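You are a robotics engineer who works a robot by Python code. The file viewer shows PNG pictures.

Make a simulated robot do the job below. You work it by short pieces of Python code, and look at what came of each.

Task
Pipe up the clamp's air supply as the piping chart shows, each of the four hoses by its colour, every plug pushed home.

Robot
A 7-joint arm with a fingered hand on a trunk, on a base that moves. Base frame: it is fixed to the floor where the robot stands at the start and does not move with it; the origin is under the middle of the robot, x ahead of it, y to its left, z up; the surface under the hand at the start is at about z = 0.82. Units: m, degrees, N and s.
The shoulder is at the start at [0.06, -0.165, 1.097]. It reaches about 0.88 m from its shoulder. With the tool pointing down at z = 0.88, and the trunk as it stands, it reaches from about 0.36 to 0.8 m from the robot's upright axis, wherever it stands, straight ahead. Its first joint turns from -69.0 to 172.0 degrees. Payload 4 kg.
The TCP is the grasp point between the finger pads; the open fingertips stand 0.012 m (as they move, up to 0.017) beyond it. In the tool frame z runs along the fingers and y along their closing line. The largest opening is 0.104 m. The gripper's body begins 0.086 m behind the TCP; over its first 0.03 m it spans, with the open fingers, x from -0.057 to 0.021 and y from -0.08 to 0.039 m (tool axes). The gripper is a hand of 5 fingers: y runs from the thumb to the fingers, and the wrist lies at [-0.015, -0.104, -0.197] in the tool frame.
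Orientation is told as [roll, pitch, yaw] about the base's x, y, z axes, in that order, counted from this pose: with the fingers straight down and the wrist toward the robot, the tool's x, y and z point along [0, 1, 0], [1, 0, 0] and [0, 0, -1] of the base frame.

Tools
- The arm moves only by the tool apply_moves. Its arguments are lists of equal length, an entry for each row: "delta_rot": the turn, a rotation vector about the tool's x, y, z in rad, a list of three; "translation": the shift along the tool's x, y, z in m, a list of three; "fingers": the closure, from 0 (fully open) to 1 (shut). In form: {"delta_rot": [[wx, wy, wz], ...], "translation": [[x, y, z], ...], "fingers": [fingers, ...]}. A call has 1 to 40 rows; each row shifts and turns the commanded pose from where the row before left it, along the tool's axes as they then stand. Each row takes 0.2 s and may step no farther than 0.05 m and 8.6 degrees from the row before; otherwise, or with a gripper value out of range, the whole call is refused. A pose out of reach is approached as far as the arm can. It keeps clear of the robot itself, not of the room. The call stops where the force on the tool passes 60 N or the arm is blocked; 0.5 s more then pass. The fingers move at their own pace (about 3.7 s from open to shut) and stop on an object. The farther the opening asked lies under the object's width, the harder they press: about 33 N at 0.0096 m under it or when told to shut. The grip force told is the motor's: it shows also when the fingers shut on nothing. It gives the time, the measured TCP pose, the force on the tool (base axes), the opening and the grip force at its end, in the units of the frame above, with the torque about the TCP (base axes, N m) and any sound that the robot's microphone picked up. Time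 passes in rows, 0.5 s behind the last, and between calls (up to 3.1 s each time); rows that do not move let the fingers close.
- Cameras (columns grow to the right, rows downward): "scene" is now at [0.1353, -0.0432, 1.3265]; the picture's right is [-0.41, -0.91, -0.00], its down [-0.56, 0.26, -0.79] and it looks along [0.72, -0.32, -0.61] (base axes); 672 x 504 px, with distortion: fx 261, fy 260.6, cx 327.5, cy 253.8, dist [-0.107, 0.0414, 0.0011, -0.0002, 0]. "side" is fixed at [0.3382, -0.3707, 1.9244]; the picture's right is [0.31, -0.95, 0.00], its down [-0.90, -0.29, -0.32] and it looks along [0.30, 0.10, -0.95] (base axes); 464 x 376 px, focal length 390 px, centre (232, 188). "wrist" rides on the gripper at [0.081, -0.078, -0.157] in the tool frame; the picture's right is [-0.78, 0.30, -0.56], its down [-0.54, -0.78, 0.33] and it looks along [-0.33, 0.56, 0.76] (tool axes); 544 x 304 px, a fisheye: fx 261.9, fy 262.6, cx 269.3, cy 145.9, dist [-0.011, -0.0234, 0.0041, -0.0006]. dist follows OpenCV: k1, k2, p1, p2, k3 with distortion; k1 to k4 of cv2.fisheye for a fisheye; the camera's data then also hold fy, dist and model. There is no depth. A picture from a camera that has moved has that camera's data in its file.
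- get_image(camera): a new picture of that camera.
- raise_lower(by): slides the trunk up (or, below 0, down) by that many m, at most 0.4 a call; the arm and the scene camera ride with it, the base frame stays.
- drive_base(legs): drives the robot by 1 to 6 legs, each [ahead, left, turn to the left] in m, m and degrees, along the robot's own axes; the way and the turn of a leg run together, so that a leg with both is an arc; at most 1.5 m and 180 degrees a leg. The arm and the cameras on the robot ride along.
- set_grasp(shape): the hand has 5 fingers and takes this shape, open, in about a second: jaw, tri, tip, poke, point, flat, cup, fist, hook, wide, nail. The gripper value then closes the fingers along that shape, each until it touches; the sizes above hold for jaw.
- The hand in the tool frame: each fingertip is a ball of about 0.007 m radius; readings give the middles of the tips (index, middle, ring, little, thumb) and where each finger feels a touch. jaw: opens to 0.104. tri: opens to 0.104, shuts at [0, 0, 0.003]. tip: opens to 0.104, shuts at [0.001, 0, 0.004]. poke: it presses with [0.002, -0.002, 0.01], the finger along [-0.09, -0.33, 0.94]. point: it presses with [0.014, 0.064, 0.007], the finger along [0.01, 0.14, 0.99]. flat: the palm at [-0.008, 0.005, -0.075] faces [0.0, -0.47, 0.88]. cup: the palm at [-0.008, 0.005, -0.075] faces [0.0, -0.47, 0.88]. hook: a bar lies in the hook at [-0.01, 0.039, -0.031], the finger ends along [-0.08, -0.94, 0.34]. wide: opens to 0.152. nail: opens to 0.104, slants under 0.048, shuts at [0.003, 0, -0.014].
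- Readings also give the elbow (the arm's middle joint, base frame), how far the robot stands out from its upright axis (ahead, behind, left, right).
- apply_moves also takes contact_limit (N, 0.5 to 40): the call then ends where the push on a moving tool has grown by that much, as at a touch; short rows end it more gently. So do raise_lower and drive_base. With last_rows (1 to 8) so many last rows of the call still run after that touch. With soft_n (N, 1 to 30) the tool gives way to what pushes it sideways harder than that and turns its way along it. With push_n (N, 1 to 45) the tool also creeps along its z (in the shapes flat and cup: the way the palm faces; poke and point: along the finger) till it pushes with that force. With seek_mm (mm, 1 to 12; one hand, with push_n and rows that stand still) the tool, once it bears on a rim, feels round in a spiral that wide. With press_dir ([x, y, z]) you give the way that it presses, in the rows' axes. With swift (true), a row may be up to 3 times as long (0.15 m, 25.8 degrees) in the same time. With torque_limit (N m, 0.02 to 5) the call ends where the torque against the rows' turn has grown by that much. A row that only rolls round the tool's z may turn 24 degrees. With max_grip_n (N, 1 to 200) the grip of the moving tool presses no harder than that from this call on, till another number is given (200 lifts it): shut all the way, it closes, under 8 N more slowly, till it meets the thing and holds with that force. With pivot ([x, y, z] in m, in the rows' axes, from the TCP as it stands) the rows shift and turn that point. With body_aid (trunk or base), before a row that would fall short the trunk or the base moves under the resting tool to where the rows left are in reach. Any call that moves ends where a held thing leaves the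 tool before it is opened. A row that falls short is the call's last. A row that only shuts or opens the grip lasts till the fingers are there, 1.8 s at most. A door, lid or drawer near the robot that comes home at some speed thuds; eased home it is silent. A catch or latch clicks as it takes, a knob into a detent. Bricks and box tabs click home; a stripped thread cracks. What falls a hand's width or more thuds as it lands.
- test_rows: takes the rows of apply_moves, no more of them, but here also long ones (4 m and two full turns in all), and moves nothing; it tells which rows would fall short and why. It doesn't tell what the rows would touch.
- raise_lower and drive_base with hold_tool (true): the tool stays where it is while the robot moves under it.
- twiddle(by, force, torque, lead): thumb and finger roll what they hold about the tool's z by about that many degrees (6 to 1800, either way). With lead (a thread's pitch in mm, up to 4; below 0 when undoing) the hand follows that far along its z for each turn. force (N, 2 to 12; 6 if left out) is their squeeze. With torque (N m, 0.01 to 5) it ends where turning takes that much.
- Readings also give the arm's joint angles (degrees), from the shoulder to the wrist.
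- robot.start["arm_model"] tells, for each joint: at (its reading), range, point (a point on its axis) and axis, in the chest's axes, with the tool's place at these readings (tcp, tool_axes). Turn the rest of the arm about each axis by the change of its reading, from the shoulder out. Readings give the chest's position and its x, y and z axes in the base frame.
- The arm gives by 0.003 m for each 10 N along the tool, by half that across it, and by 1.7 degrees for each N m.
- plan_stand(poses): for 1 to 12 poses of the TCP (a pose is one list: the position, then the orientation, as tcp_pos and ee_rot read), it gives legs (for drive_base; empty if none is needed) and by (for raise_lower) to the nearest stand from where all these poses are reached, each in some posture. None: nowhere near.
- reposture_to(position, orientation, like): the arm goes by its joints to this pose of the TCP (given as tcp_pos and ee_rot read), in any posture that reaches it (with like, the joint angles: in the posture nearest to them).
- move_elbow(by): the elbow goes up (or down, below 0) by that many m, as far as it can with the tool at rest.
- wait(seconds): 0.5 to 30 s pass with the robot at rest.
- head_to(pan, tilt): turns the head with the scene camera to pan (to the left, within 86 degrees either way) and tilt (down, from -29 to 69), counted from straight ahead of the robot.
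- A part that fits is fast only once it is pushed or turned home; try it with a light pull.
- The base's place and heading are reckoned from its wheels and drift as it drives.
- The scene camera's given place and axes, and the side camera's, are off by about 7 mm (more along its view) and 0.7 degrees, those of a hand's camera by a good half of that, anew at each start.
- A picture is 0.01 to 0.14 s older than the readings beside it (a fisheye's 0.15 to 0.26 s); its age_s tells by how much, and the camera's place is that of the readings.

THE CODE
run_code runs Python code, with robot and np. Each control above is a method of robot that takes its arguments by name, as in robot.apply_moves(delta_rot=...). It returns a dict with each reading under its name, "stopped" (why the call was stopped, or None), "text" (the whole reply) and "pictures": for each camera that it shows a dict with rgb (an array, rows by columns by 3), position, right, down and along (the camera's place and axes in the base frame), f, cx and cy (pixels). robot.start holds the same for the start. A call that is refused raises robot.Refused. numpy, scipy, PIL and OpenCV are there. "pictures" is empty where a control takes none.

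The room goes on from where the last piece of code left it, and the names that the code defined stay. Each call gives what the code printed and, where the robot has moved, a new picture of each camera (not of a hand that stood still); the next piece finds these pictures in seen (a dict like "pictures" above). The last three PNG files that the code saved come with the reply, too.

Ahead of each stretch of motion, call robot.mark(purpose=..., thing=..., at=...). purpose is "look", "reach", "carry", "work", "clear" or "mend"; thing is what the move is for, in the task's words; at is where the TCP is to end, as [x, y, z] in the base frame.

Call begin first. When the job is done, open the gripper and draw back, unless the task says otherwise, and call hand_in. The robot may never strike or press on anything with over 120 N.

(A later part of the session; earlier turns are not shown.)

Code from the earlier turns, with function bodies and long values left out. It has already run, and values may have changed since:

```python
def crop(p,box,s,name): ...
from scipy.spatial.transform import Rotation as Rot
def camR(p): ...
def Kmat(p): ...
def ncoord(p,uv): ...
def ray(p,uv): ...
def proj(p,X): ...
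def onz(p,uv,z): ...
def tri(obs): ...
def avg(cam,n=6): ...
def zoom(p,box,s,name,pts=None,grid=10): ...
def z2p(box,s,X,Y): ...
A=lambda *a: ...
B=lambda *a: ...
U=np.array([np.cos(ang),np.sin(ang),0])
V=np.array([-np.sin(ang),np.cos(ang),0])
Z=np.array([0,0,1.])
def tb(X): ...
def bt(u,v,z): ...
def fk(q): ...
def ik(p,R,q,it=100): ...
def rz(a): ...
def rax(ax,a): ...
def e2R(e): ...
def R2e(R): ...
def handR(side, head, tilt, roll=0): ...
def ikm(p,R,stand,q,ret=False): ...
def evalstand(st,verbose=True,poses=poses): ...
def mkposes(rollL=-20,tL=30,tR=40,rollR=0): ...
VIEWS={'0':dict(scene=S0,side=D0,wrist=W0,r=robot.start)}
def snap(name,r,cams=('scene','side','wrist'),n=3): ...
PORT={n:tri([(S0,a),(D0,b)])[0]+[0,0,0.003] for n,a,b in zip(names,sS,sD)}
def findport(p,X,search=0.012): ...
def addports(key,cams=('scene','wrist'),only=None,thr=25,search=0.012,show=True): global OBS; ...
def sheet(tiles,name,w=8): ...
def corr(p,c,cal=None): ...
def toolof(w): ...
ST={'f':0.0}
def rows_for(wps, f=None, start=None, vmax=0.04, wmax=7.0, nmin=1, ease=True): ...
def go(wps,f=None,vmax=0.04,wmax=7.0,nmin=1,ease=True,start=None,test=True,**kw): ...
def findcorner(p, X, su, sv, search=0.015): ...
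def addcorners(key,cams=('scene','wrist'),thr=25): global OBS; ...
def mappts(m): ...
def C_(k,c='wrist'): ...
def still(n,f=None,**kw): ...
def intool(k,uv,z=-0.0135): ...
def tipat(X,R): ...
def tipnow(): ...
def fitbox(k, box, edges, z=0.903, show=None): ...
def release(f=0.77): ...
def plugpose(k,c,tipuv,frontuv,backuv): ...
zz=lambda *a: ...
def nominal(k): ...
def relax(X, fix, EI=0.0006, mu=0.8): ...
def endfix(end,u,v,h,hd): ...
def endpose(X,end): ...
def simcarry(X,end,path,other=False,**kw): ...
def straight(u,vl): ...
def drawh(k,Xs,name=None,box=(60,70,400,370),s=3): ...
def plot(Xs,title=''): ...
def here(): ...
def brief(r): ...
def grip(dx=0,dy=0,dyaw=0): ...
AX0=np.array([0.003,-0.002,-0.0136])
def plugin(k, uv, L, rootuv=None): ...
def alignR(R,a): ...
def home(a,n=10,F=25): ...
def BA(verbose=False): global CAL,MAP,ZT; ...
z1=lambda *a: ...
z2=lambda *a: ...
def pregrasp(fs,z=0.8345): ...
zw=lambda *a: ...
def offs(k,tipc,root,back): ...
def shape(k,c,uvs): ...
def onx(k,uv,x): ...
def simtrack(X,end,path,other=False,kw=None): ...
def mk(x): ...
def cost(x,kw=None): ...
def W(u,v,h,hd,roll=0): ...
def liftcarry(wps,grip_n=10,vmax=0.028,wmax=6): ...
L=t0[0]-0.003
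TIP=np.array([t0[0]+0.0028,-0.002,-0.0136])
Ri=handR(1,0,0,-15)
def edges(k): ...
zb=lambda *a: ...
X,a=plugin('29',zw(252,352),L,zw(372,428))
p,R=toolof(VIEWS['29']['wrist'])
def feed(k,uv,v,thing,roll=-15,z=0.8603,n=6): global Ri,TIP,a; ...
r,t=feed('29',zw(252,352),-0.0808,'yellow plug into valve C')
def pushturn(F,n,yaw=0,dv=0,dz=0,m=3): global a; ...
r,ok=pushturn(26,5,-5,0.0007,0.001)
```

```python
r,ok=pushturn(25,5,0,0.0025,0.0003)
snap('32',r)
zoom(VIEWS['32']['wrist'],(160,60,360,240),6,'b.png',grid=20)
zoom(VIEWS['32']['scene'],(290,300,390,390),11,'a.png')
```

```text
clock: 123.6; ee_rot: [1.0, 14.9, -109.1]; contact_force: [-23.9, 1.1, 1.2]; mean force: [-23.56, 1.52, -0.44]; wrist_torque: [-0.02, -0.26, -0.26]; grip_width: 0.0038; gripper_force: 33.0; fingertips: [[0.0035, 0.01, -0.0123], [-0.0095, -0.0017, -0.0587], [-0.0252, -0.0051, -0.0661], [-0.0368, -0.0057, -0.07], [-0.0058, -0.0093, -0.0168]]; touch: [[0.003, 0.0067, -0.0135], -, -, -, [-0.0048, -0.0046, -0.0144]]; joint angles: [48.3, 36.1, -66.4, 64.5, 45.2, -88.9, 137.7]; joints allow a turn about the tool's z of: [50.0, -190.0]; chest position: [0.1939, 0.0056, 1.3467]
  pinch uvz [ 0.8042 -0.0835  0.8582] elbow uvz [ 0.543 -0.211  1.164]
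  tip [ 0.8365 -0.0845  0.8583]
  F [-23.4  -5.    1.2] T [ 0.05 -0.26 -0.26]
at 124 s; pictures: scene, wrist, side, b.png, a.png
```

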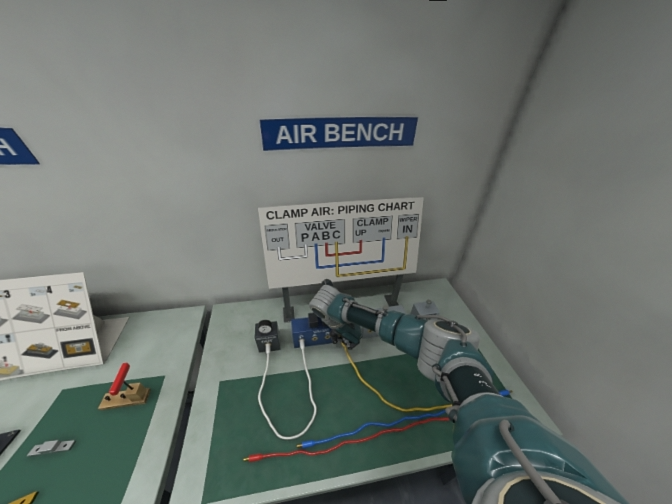

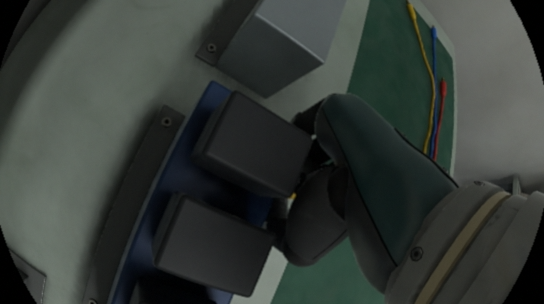

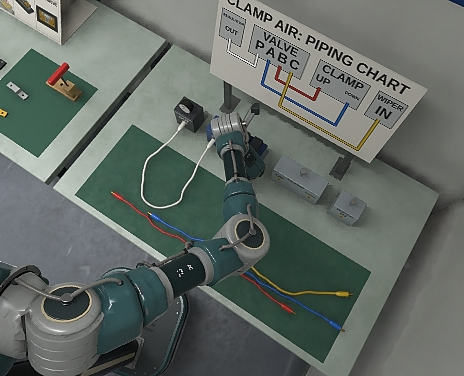

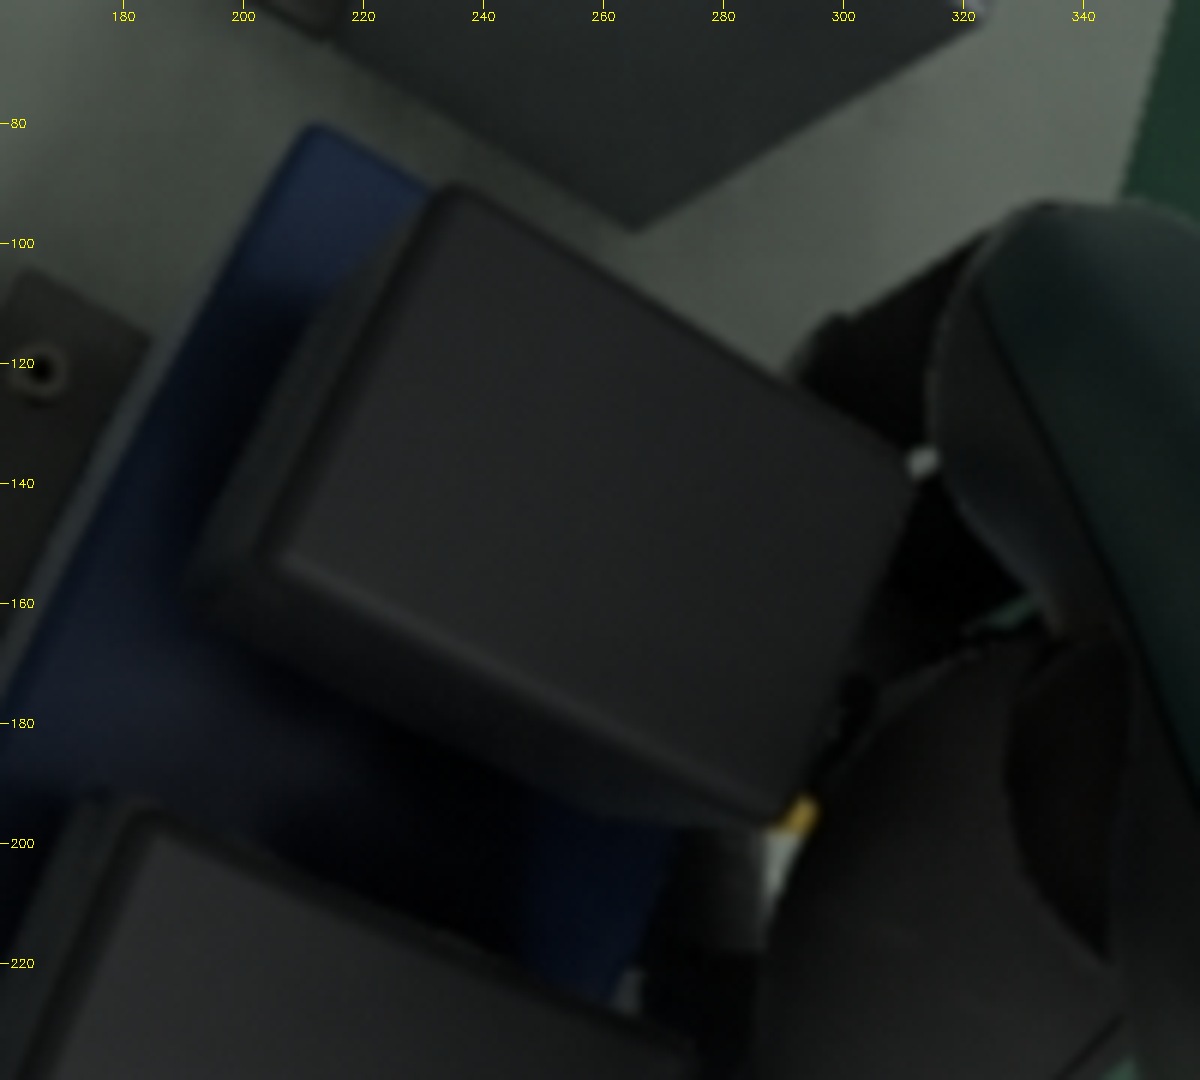

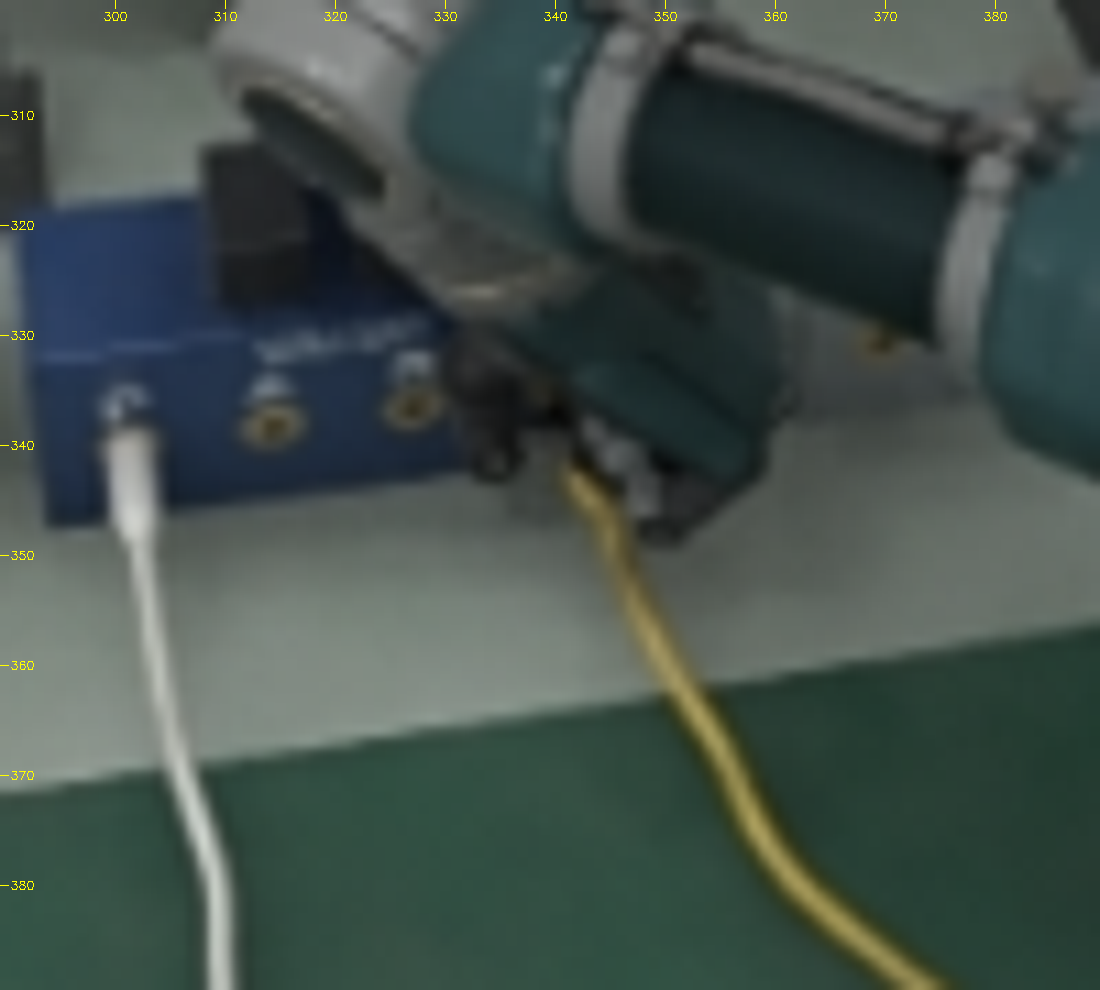

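```python
r,ok=pushturn(25,5,0,0.003,0.0005)
snap('33',r)
zoom(VIEWS['33']['wrist'],(160,60,360,240),6,'b.png',grid=20)
zoom(VIEWS['33']['scene'],(290,300,390,390),11,'a.png')
```

```text
clock: 124.9; ee_rot: [0.9, 14.8, -109.3]; contact_force: [-23.5, -2.3, -0.6]; mean force: [-24.22, -1.66, -0.38]; wrist_torque: [0.07, -0.32, -0.26]; grip_width: 0.0037; gripper_force: 32.9; fingertips: [[0.0035, 0.01, -0.0123], [-0.0095, -0.0017, -0.0587], [-0.0252, -0.0051, -0.0661], [-0.0368, -0.0057, -0.07], [-0.0058, -0.0093, -0.0168]]; touch: [[0.0033, 0.0071, -0.0128], -, -, -, [-0.0059, -0.0042, -0.0143]]; joint angles: [48.6, 35.5, -66.4, 63.7, 45.1, -89.1, 137.5]; joints allow a turn about the tool's z of: [50.0, -190.0]; chest position: [0.1938, 0.0049, 1.3471]
  pinch uvz [ 0.8072 -0.0829  0.8585] elbow uvz [ 0.547 -0.209  1.162]
  tip [ 0.8395 -0.0841  0.8585]
  F [-22.1  -8.2  -0.6] T [ 0.15 -0.29 -0.26]
at 125 s; pictures: scene, wrist, side, b.png, a.png
```

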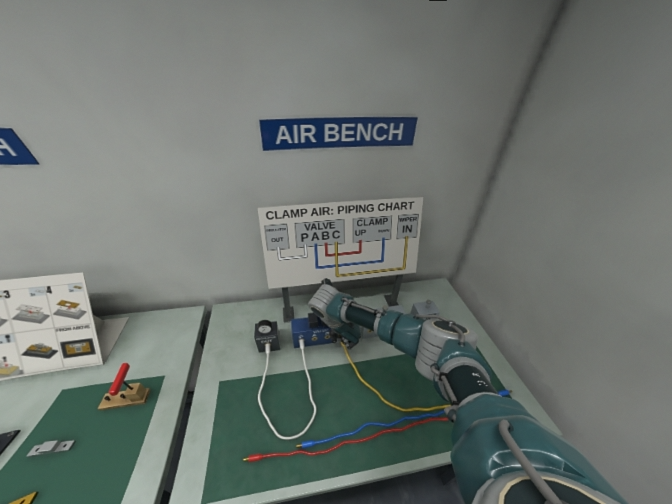

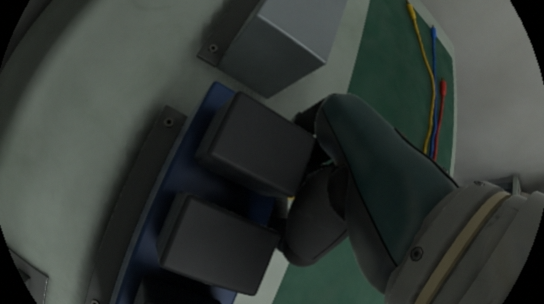

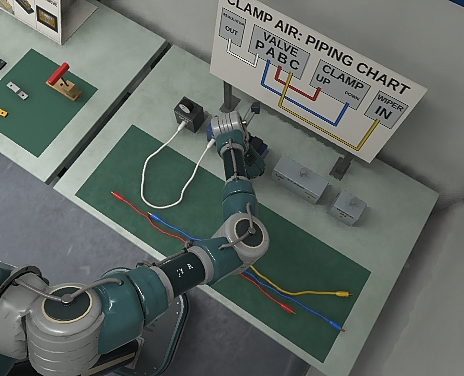

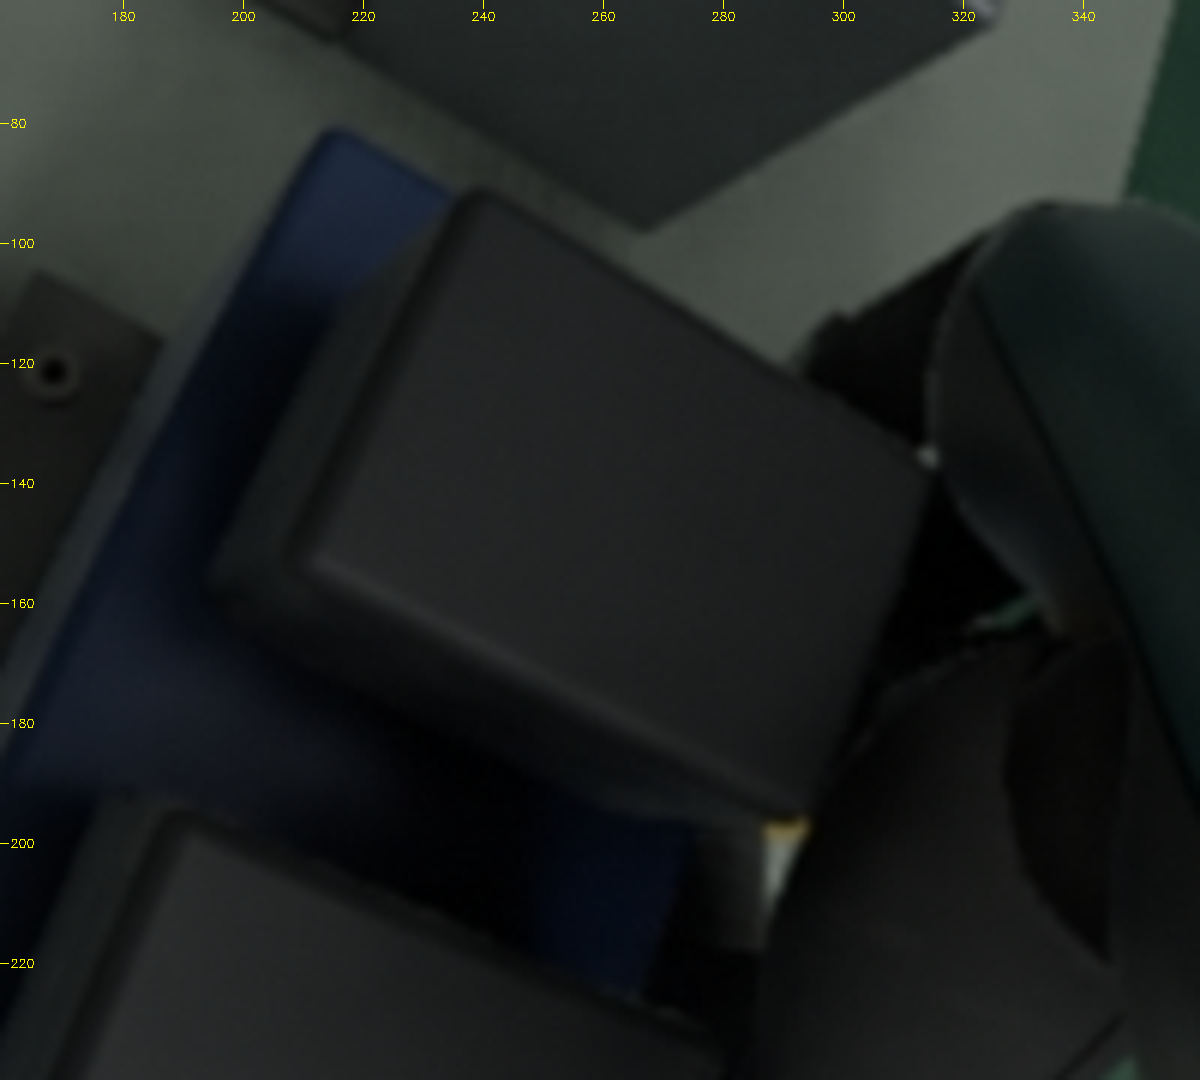

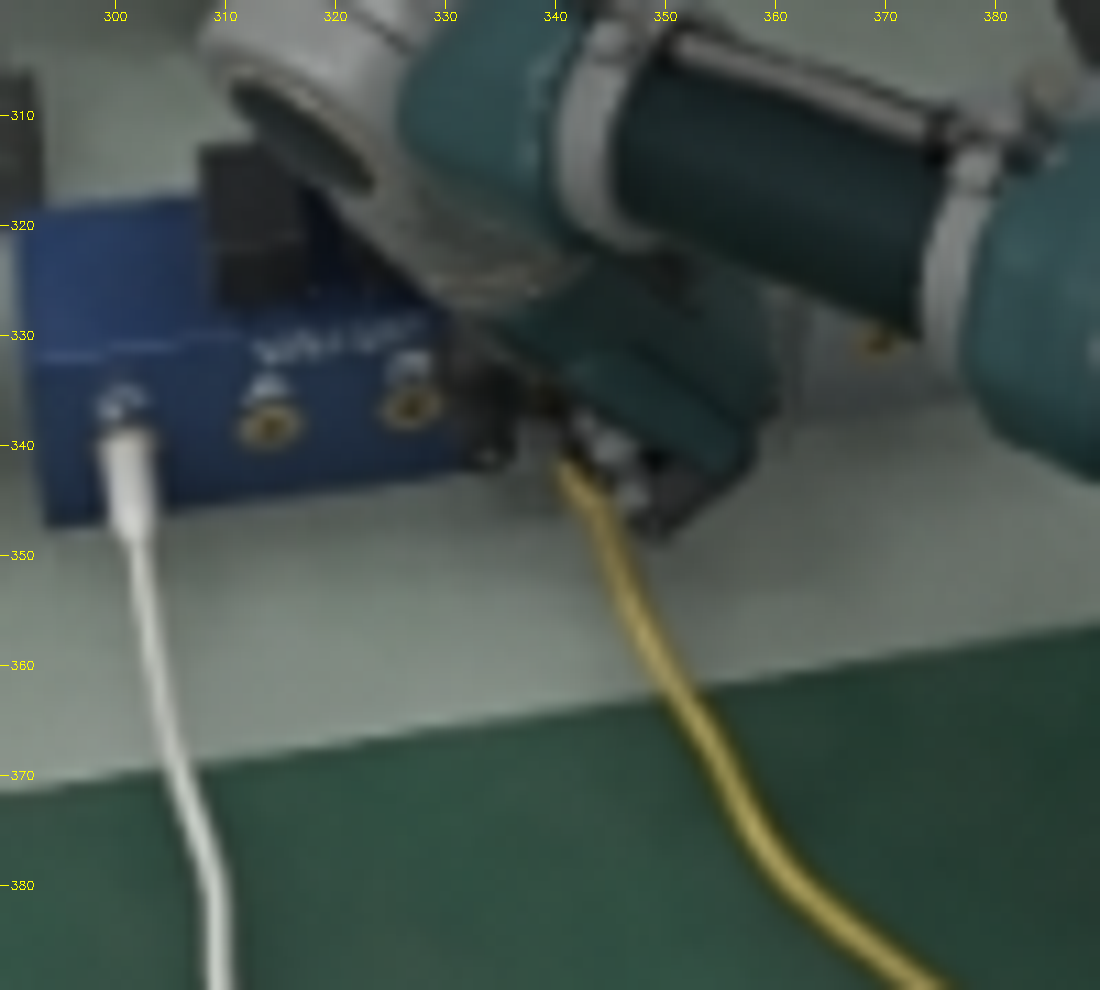

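```python
r,ok=pushturn(30,5,0,0,0)
snap('34',r)
zoom(VIEWS['34']['wrist'],(160,60,360,240),6,'b.png',grid=20)
zoom(VIEWS['34']['scene'],(290,300,390,390),11,'a.png')
```

```text
clock: 126.1; ee_rot: [0.9, 14.9, -109.3]; contact_force: [-25.8, -1.7, 0.2]; mean force: [-25.01, -2.31, 0.15]; wrist_torque: [0.03, -0.42, -0.29]; grip_width: 0.0037; gripper_force: 33.0; fingertips: [[0.0035, 0.01, -0.0123], [-0.0095, -0.0017, -0.0587], [-0.0252, -0.0051, -0.0661], [-0.0368, -0.0057, -0.07], [-0.0058, -0.0093, -0.0168]]; touch: [[0.0035, 0.0067, -0.0134], -, -, -, [-0.0062, -0.0046, -0.0136]]; joint angles: [49.0, 34.9, -66.3, 62.3, 45.0, -88.8, 136.9]; joints allow a turn about the tool's z of: [40.0, -190.0]; chest position: [0.1936, 0.005, 1.3471]
  pinch uvz [ 0.8114 -0.0823  0.8589] elbow uvz [ 0.55  -0.201  1.162]
  tip [ 0.8437 -0.0835  0.859 ]
  F [-24.5  -8.2   0.2] T [ 0.14 -0.4  -0.29]
at 126 s; pictures: scene, wrist, side, b.png, a.png
```

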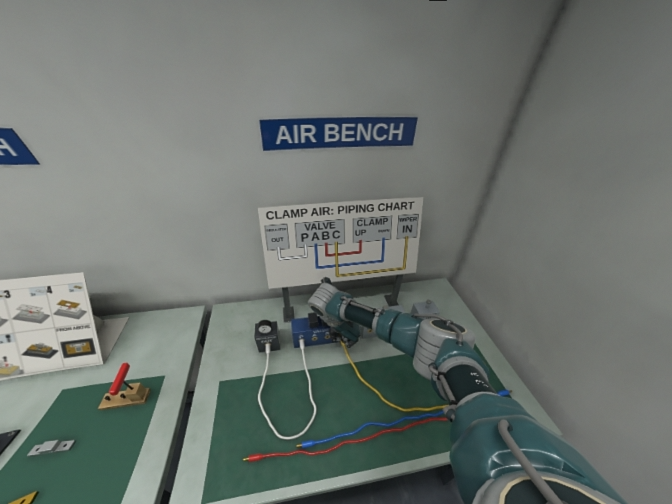

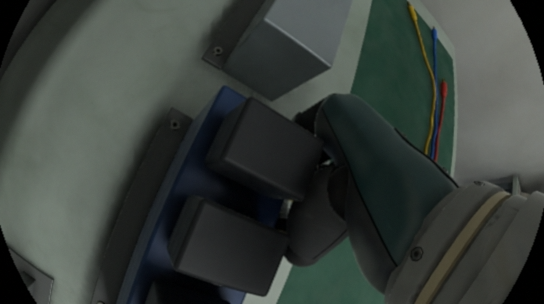

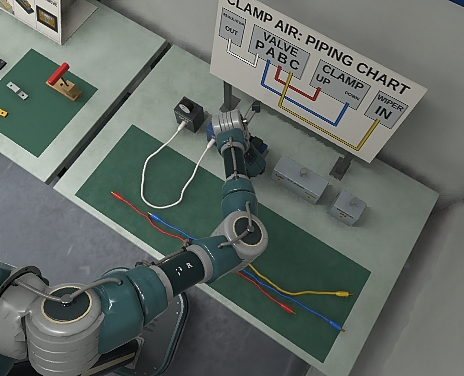

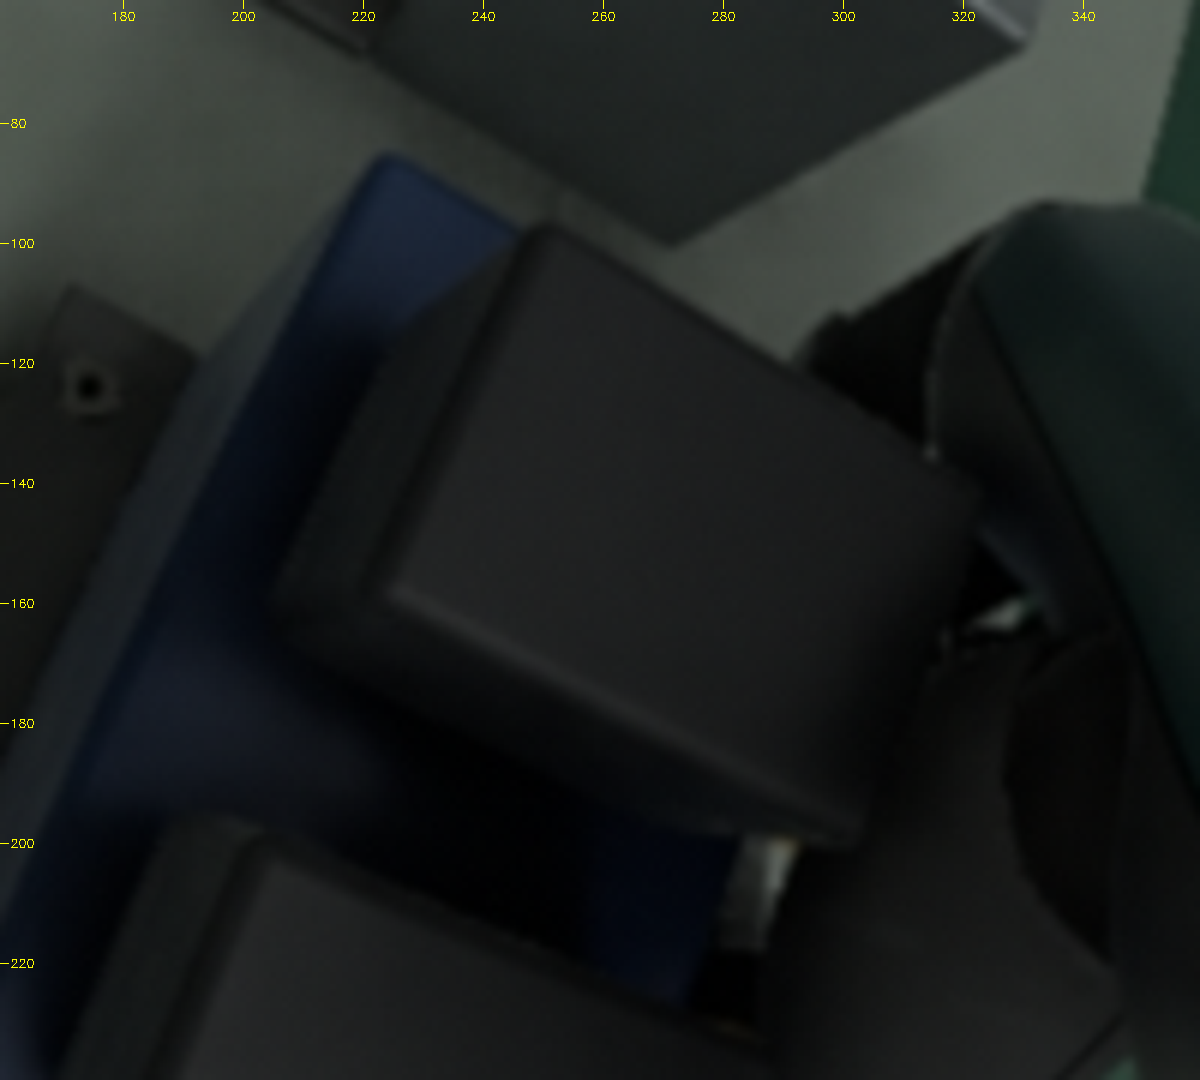

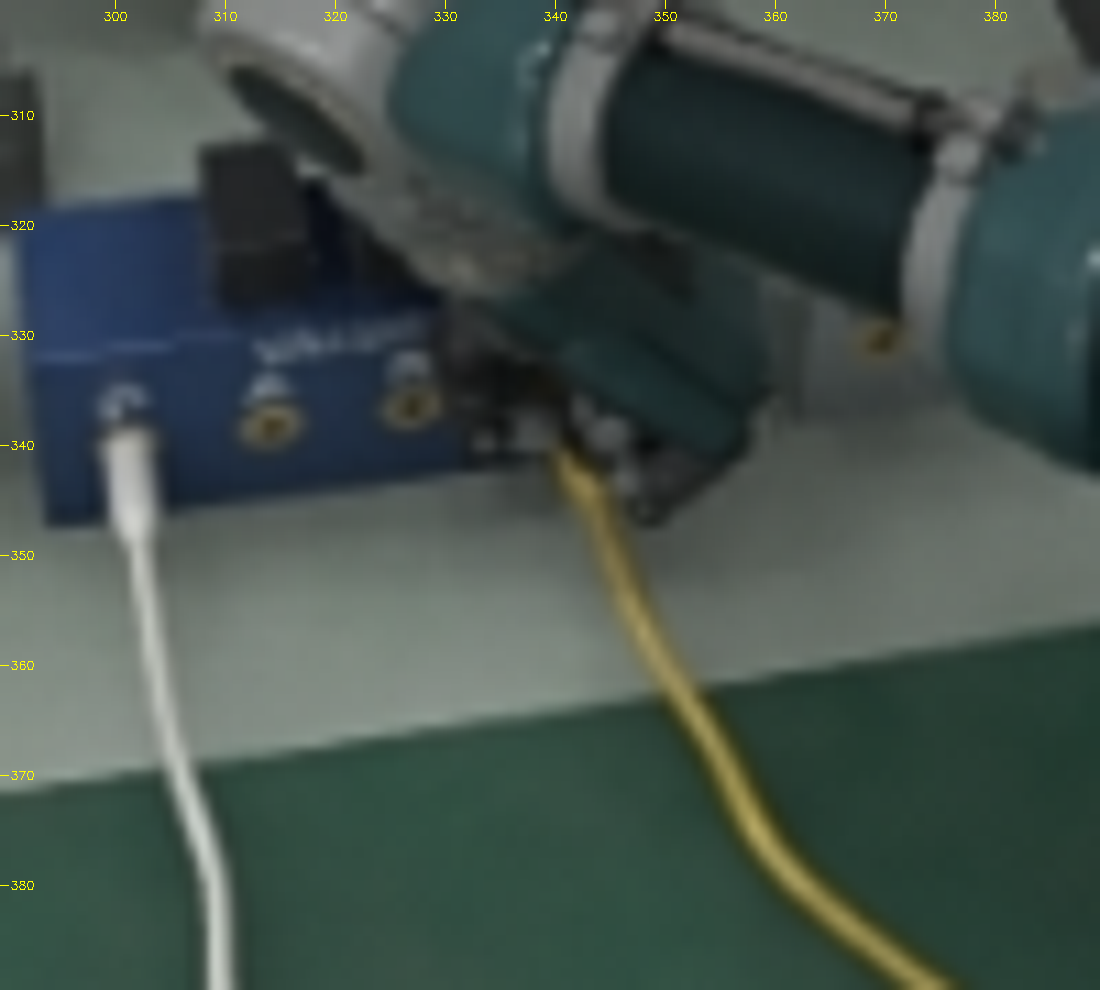

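```python
robot.mark(purpose='mend',thing='yellow plug in valve C: new grip further back',at=bt(0.797,-0.079,0.846).tolist())
p,R=here();t=R.T@(-0.0075*U-0.0045*V)/2
r=robot.apply_moves(delta_rot=[[0,0,0]]*2,translation=[t.tolist()]*2,fingers=[1.0]*2,max_grip_n=20);brief(r);print(tb(r['contact_force']))
snap('35',r)
zoom(VIEWS['35']['wrist'],(160,60,360,240),6,'b.png',grid=20)
zoom(VIEWS['35']['scene'],(290,300,390,390),11,'a.png',proj(C_('35','scene'),[PORT['P']-0.033*U,PORT['C']-0.033*U,PORT['C'],PORT['B']]))
```

```text
clock: 127.0; ee_rot: [1.0, 15.3, -109.0]; contact_force: [-15.1, 0.2, 0.3]; wrist_torque: [0.0, -0.24, -0.14]; grip_width: 0.0046; gripper_force: 20.7; fingertips: [[0.0027, 0.0103, -0.0126], [-0.0095, -0.0017, -0.0587], [-0.0252, -0.0051, -0.0661], [-0.0368, -0.0057, -0.07], [-0.0035, -0.0093, -0.0172]]; touch: [[0.0032, 0.0059, -0.0128], -, -, -, [-0.0036, -0.0051, -0.0144]]; joint angles: [48.5, 35.8, -65.9, 63.8, 45.1, -88.8, 136.9]; joints allow a turn about the tool's z of: [50.0, -190.0]; chest position: [0.1961, 0.0056, 1.3467]
  pinch uvz [ 0.8114 -0.0828  0.859 ] elbow uvz [ 0.546 -0.209  1.165]
[-14.6501  -3.6639   0.3   ]
at 127 s; pictures: scene, wrist, side, b.png, a.png
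```

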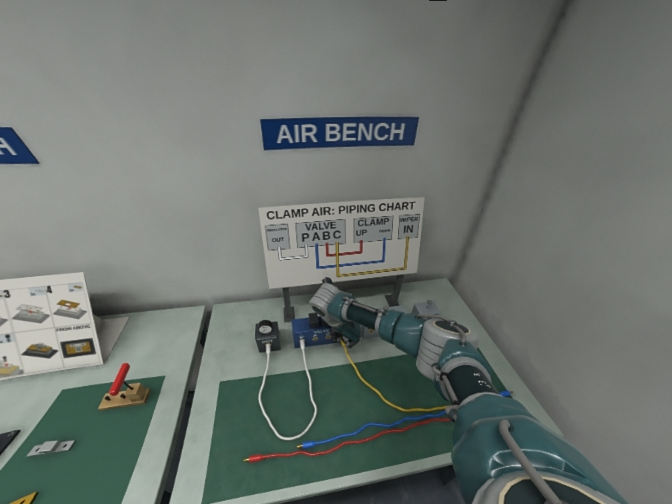

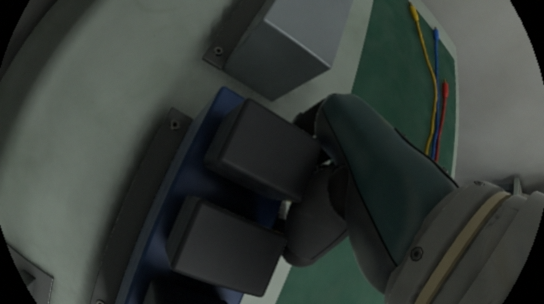

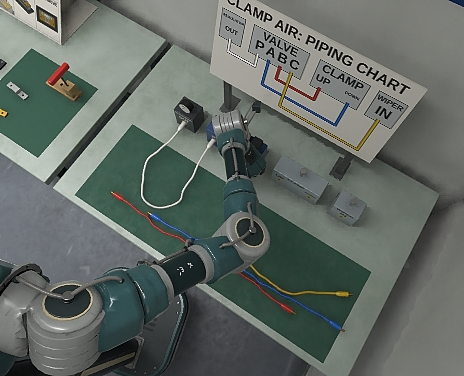

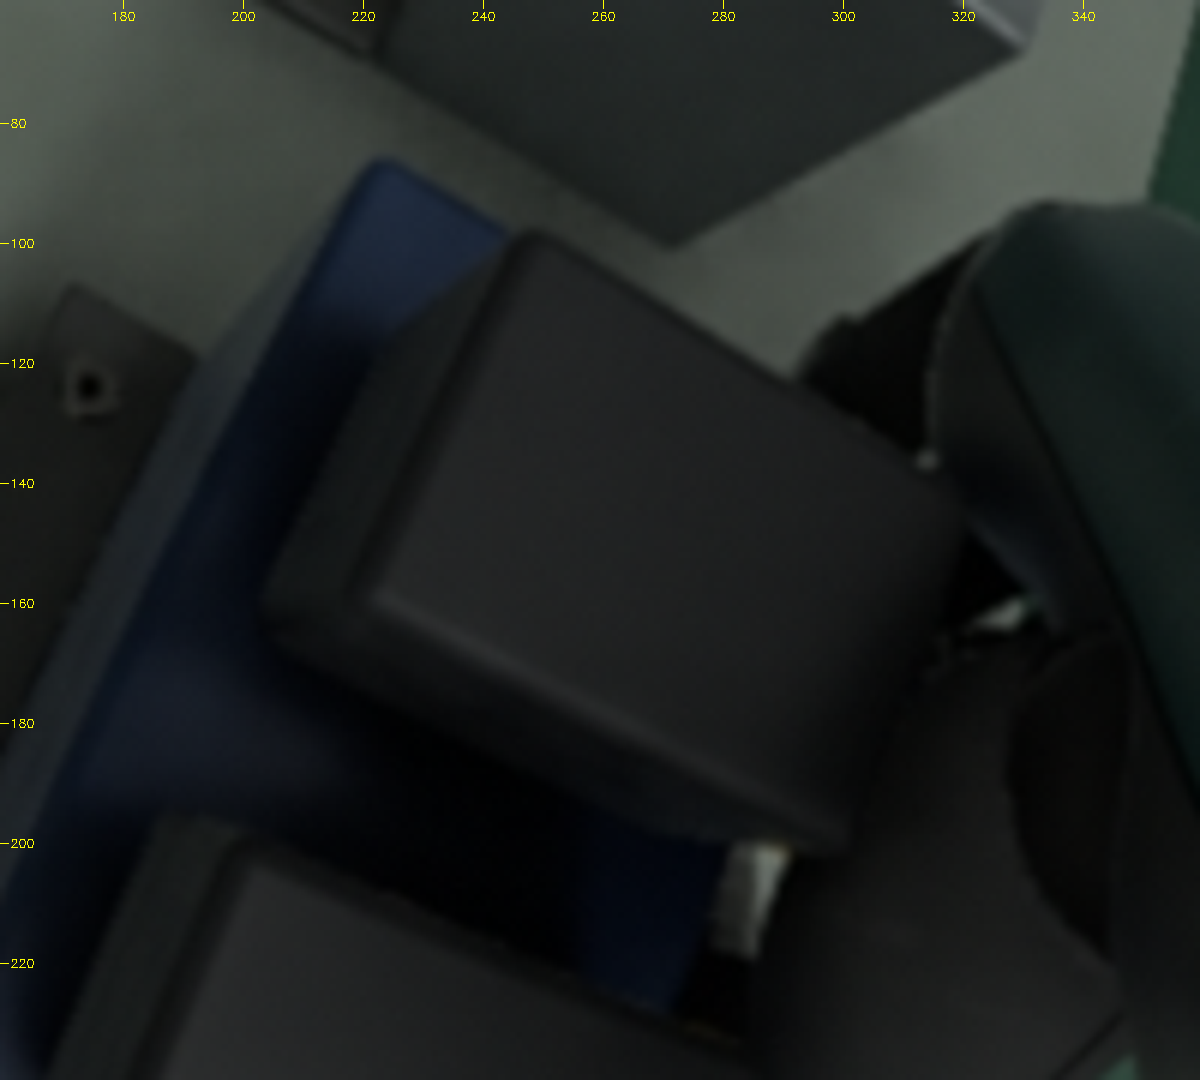

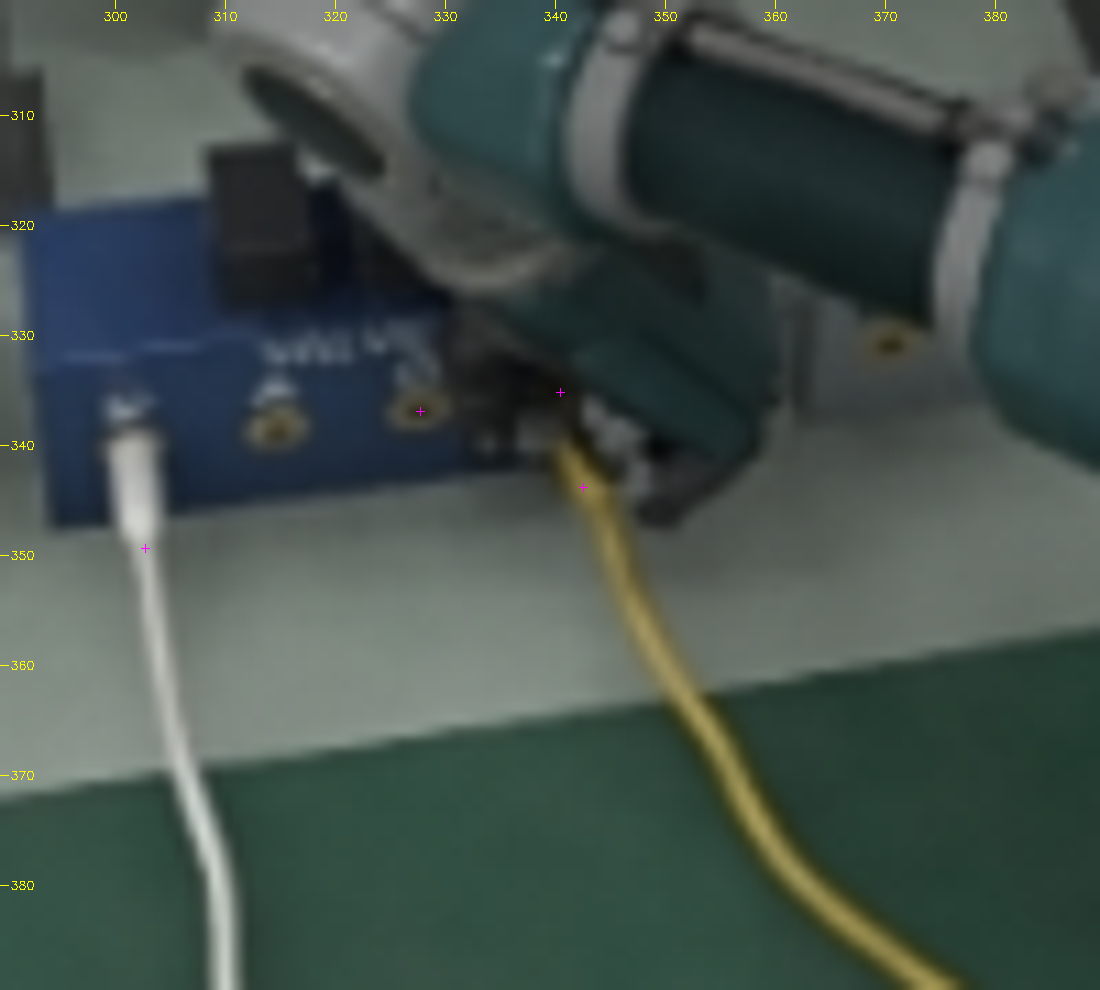

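```python
def outline(front,d=U):
    s=np.cross(Z,d);pr=[(0,.0063),(-.025,.0063),(-.033,.004),(-.033,-.004),(-.025,-.0063),(0,-.0063)];return np.array([front+d*x+s*y for x,y in pr])
def bright(p,g=0.6):return (255*(p['rgb']/255.)**g).astype(np.uint8)
PC=bt(0.8187,-0.081,0.86)
t=[]
for k in ['29','30','31','32','33','34','35']:
    t.append(zoom(bright(VIEWS[k]['scene']),(325,325,365,385),10,None,proj(C_(k,'scene'),[PORT['C']-0.033*U,PORT['C'],PORT['B']])))
sheet(t,'a.png',4)
t=[]
for k in ['29','30','31','32','33','35']:
    t.append(zoom(bright(VIEWS[k]['wrist']),(240,160,310,220),8,None,proj(C_(k),outline(PC))))
for k in ['23','24','25']:
    t.append(zoom(bright(VIEWS[k]['wrist']),(240,160,310,220),8,None,proj(C_(k),outline(bt(0.8187,0.045,0.86)))))
sheet(t,'b.png',3)
```

```text
at 127 s; pictures: a.png, b.png
```

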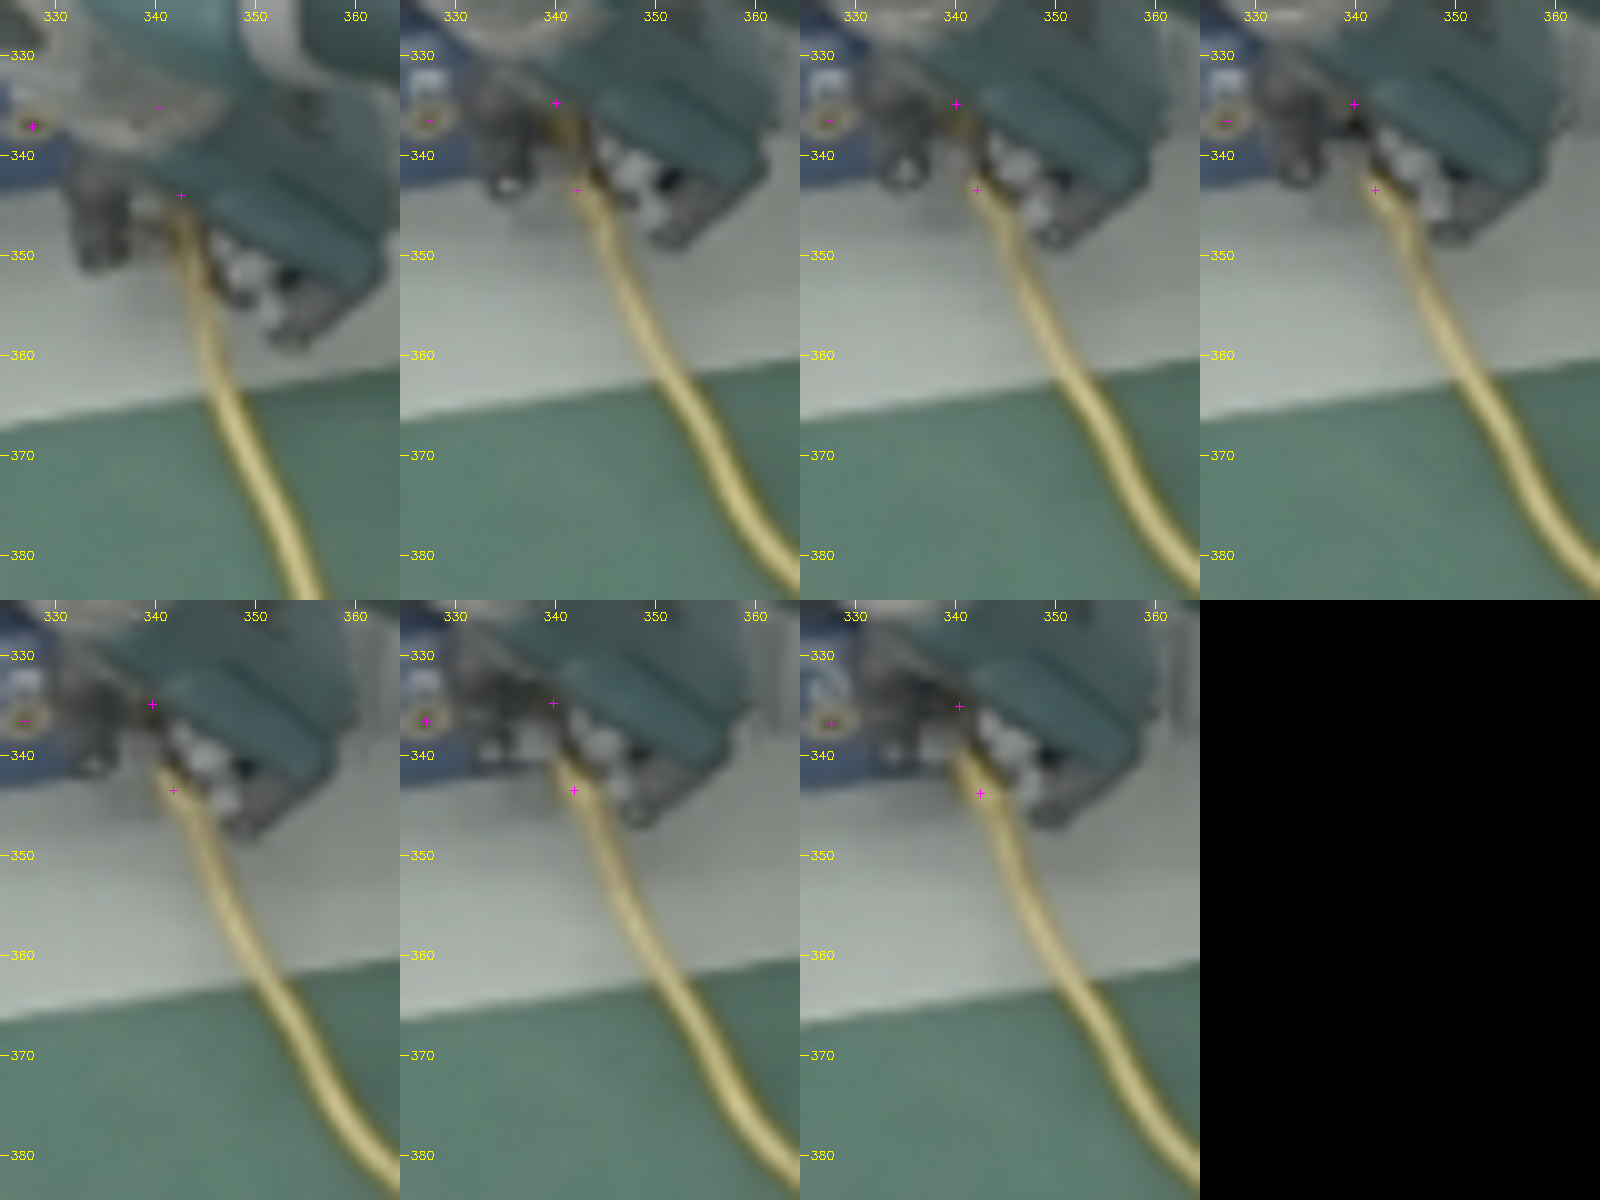

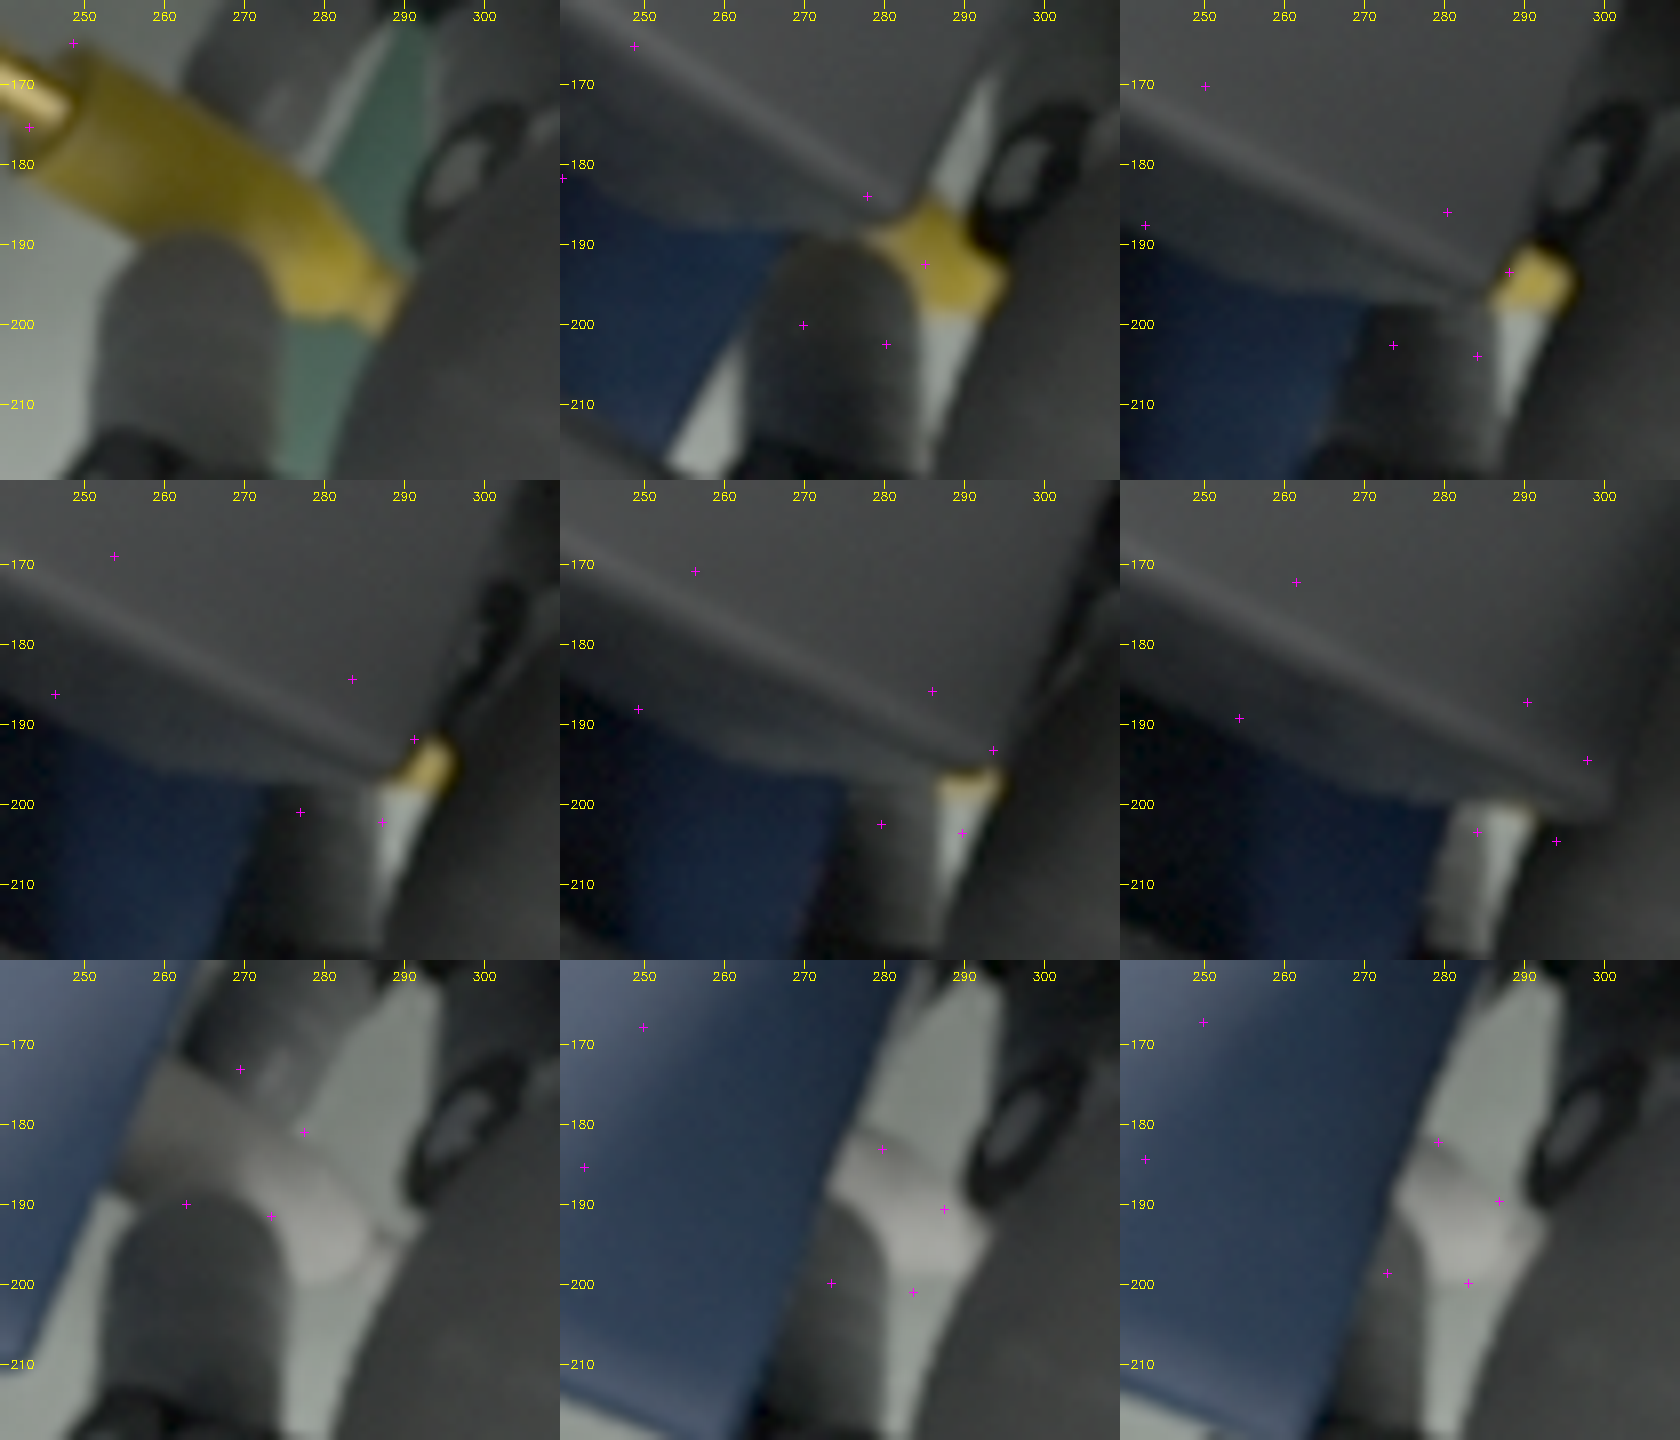

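```python
p,R=here();F=np.array(ST['r']['contact_force'])
t1=R.T@(-0.010*U-0.002*V);t2=R.T@(-0.0125*U+0.001*V+0.001*Z)
r=robot.apply_moves(delta_rot=[[0,0,0]]*4,translation=[t1.tolist(),[0,0,0],(t2/2).tolist(),(t2/2).tolist()],fingers=[1.0,0.8,0.8,0.8],max_grip_n=12);ST['f']=0.8;brief(r);print(tb(r['contact_force']))
snap('36',r)
k='36'
zoom(bright(VIEWS[k]['wrist']),(220,140,330,230),10,'b.png',proj(C_(k),outline(PC)))
zoom(bright(VIEWS[k]['scene']),(290,300,390,390),11,'a.png',proj(C_(k,'scene'),[PORT['P']-0.033*U,PORT['C']-0.033*U,PORT['C'],PORT['B']]))
```

```text
clock: 129.1; ee_rot: [1.1, 15.2, -108.6]; contact_force: [-0.6, -0.9, -1.3]; wrist_torque: [0.05, -0.01, -0.04]; grip_width: 0.0217; gripper_force: 0.1; fingertips: [[0.0031, 0.0182, -0.014], [-0.0088, -0.0043, -0.047], [-0.0252, -0.0076, -0.0564], [-0.0366, -0.0078, -0.0622], [0.0023, -0.018, -0.0151]]; joint angles: [46.4, 38.4, -65.4, 70.3, 44.8, -90.4, 139.8]; joints allow a turn about the tool's z of: [70.0, -210.0]; chest position: [0.1995, 0.0059, 1.3456]
  pinch uvz [ 0.7925 -0.0818  0.8605] elbow uvz [ 0.538 -0.22   1.162]
[-0.3502 -1.0234 -1.3   ]
at 129 s; pictures: scene, wrist, side, b.png, a.png
```

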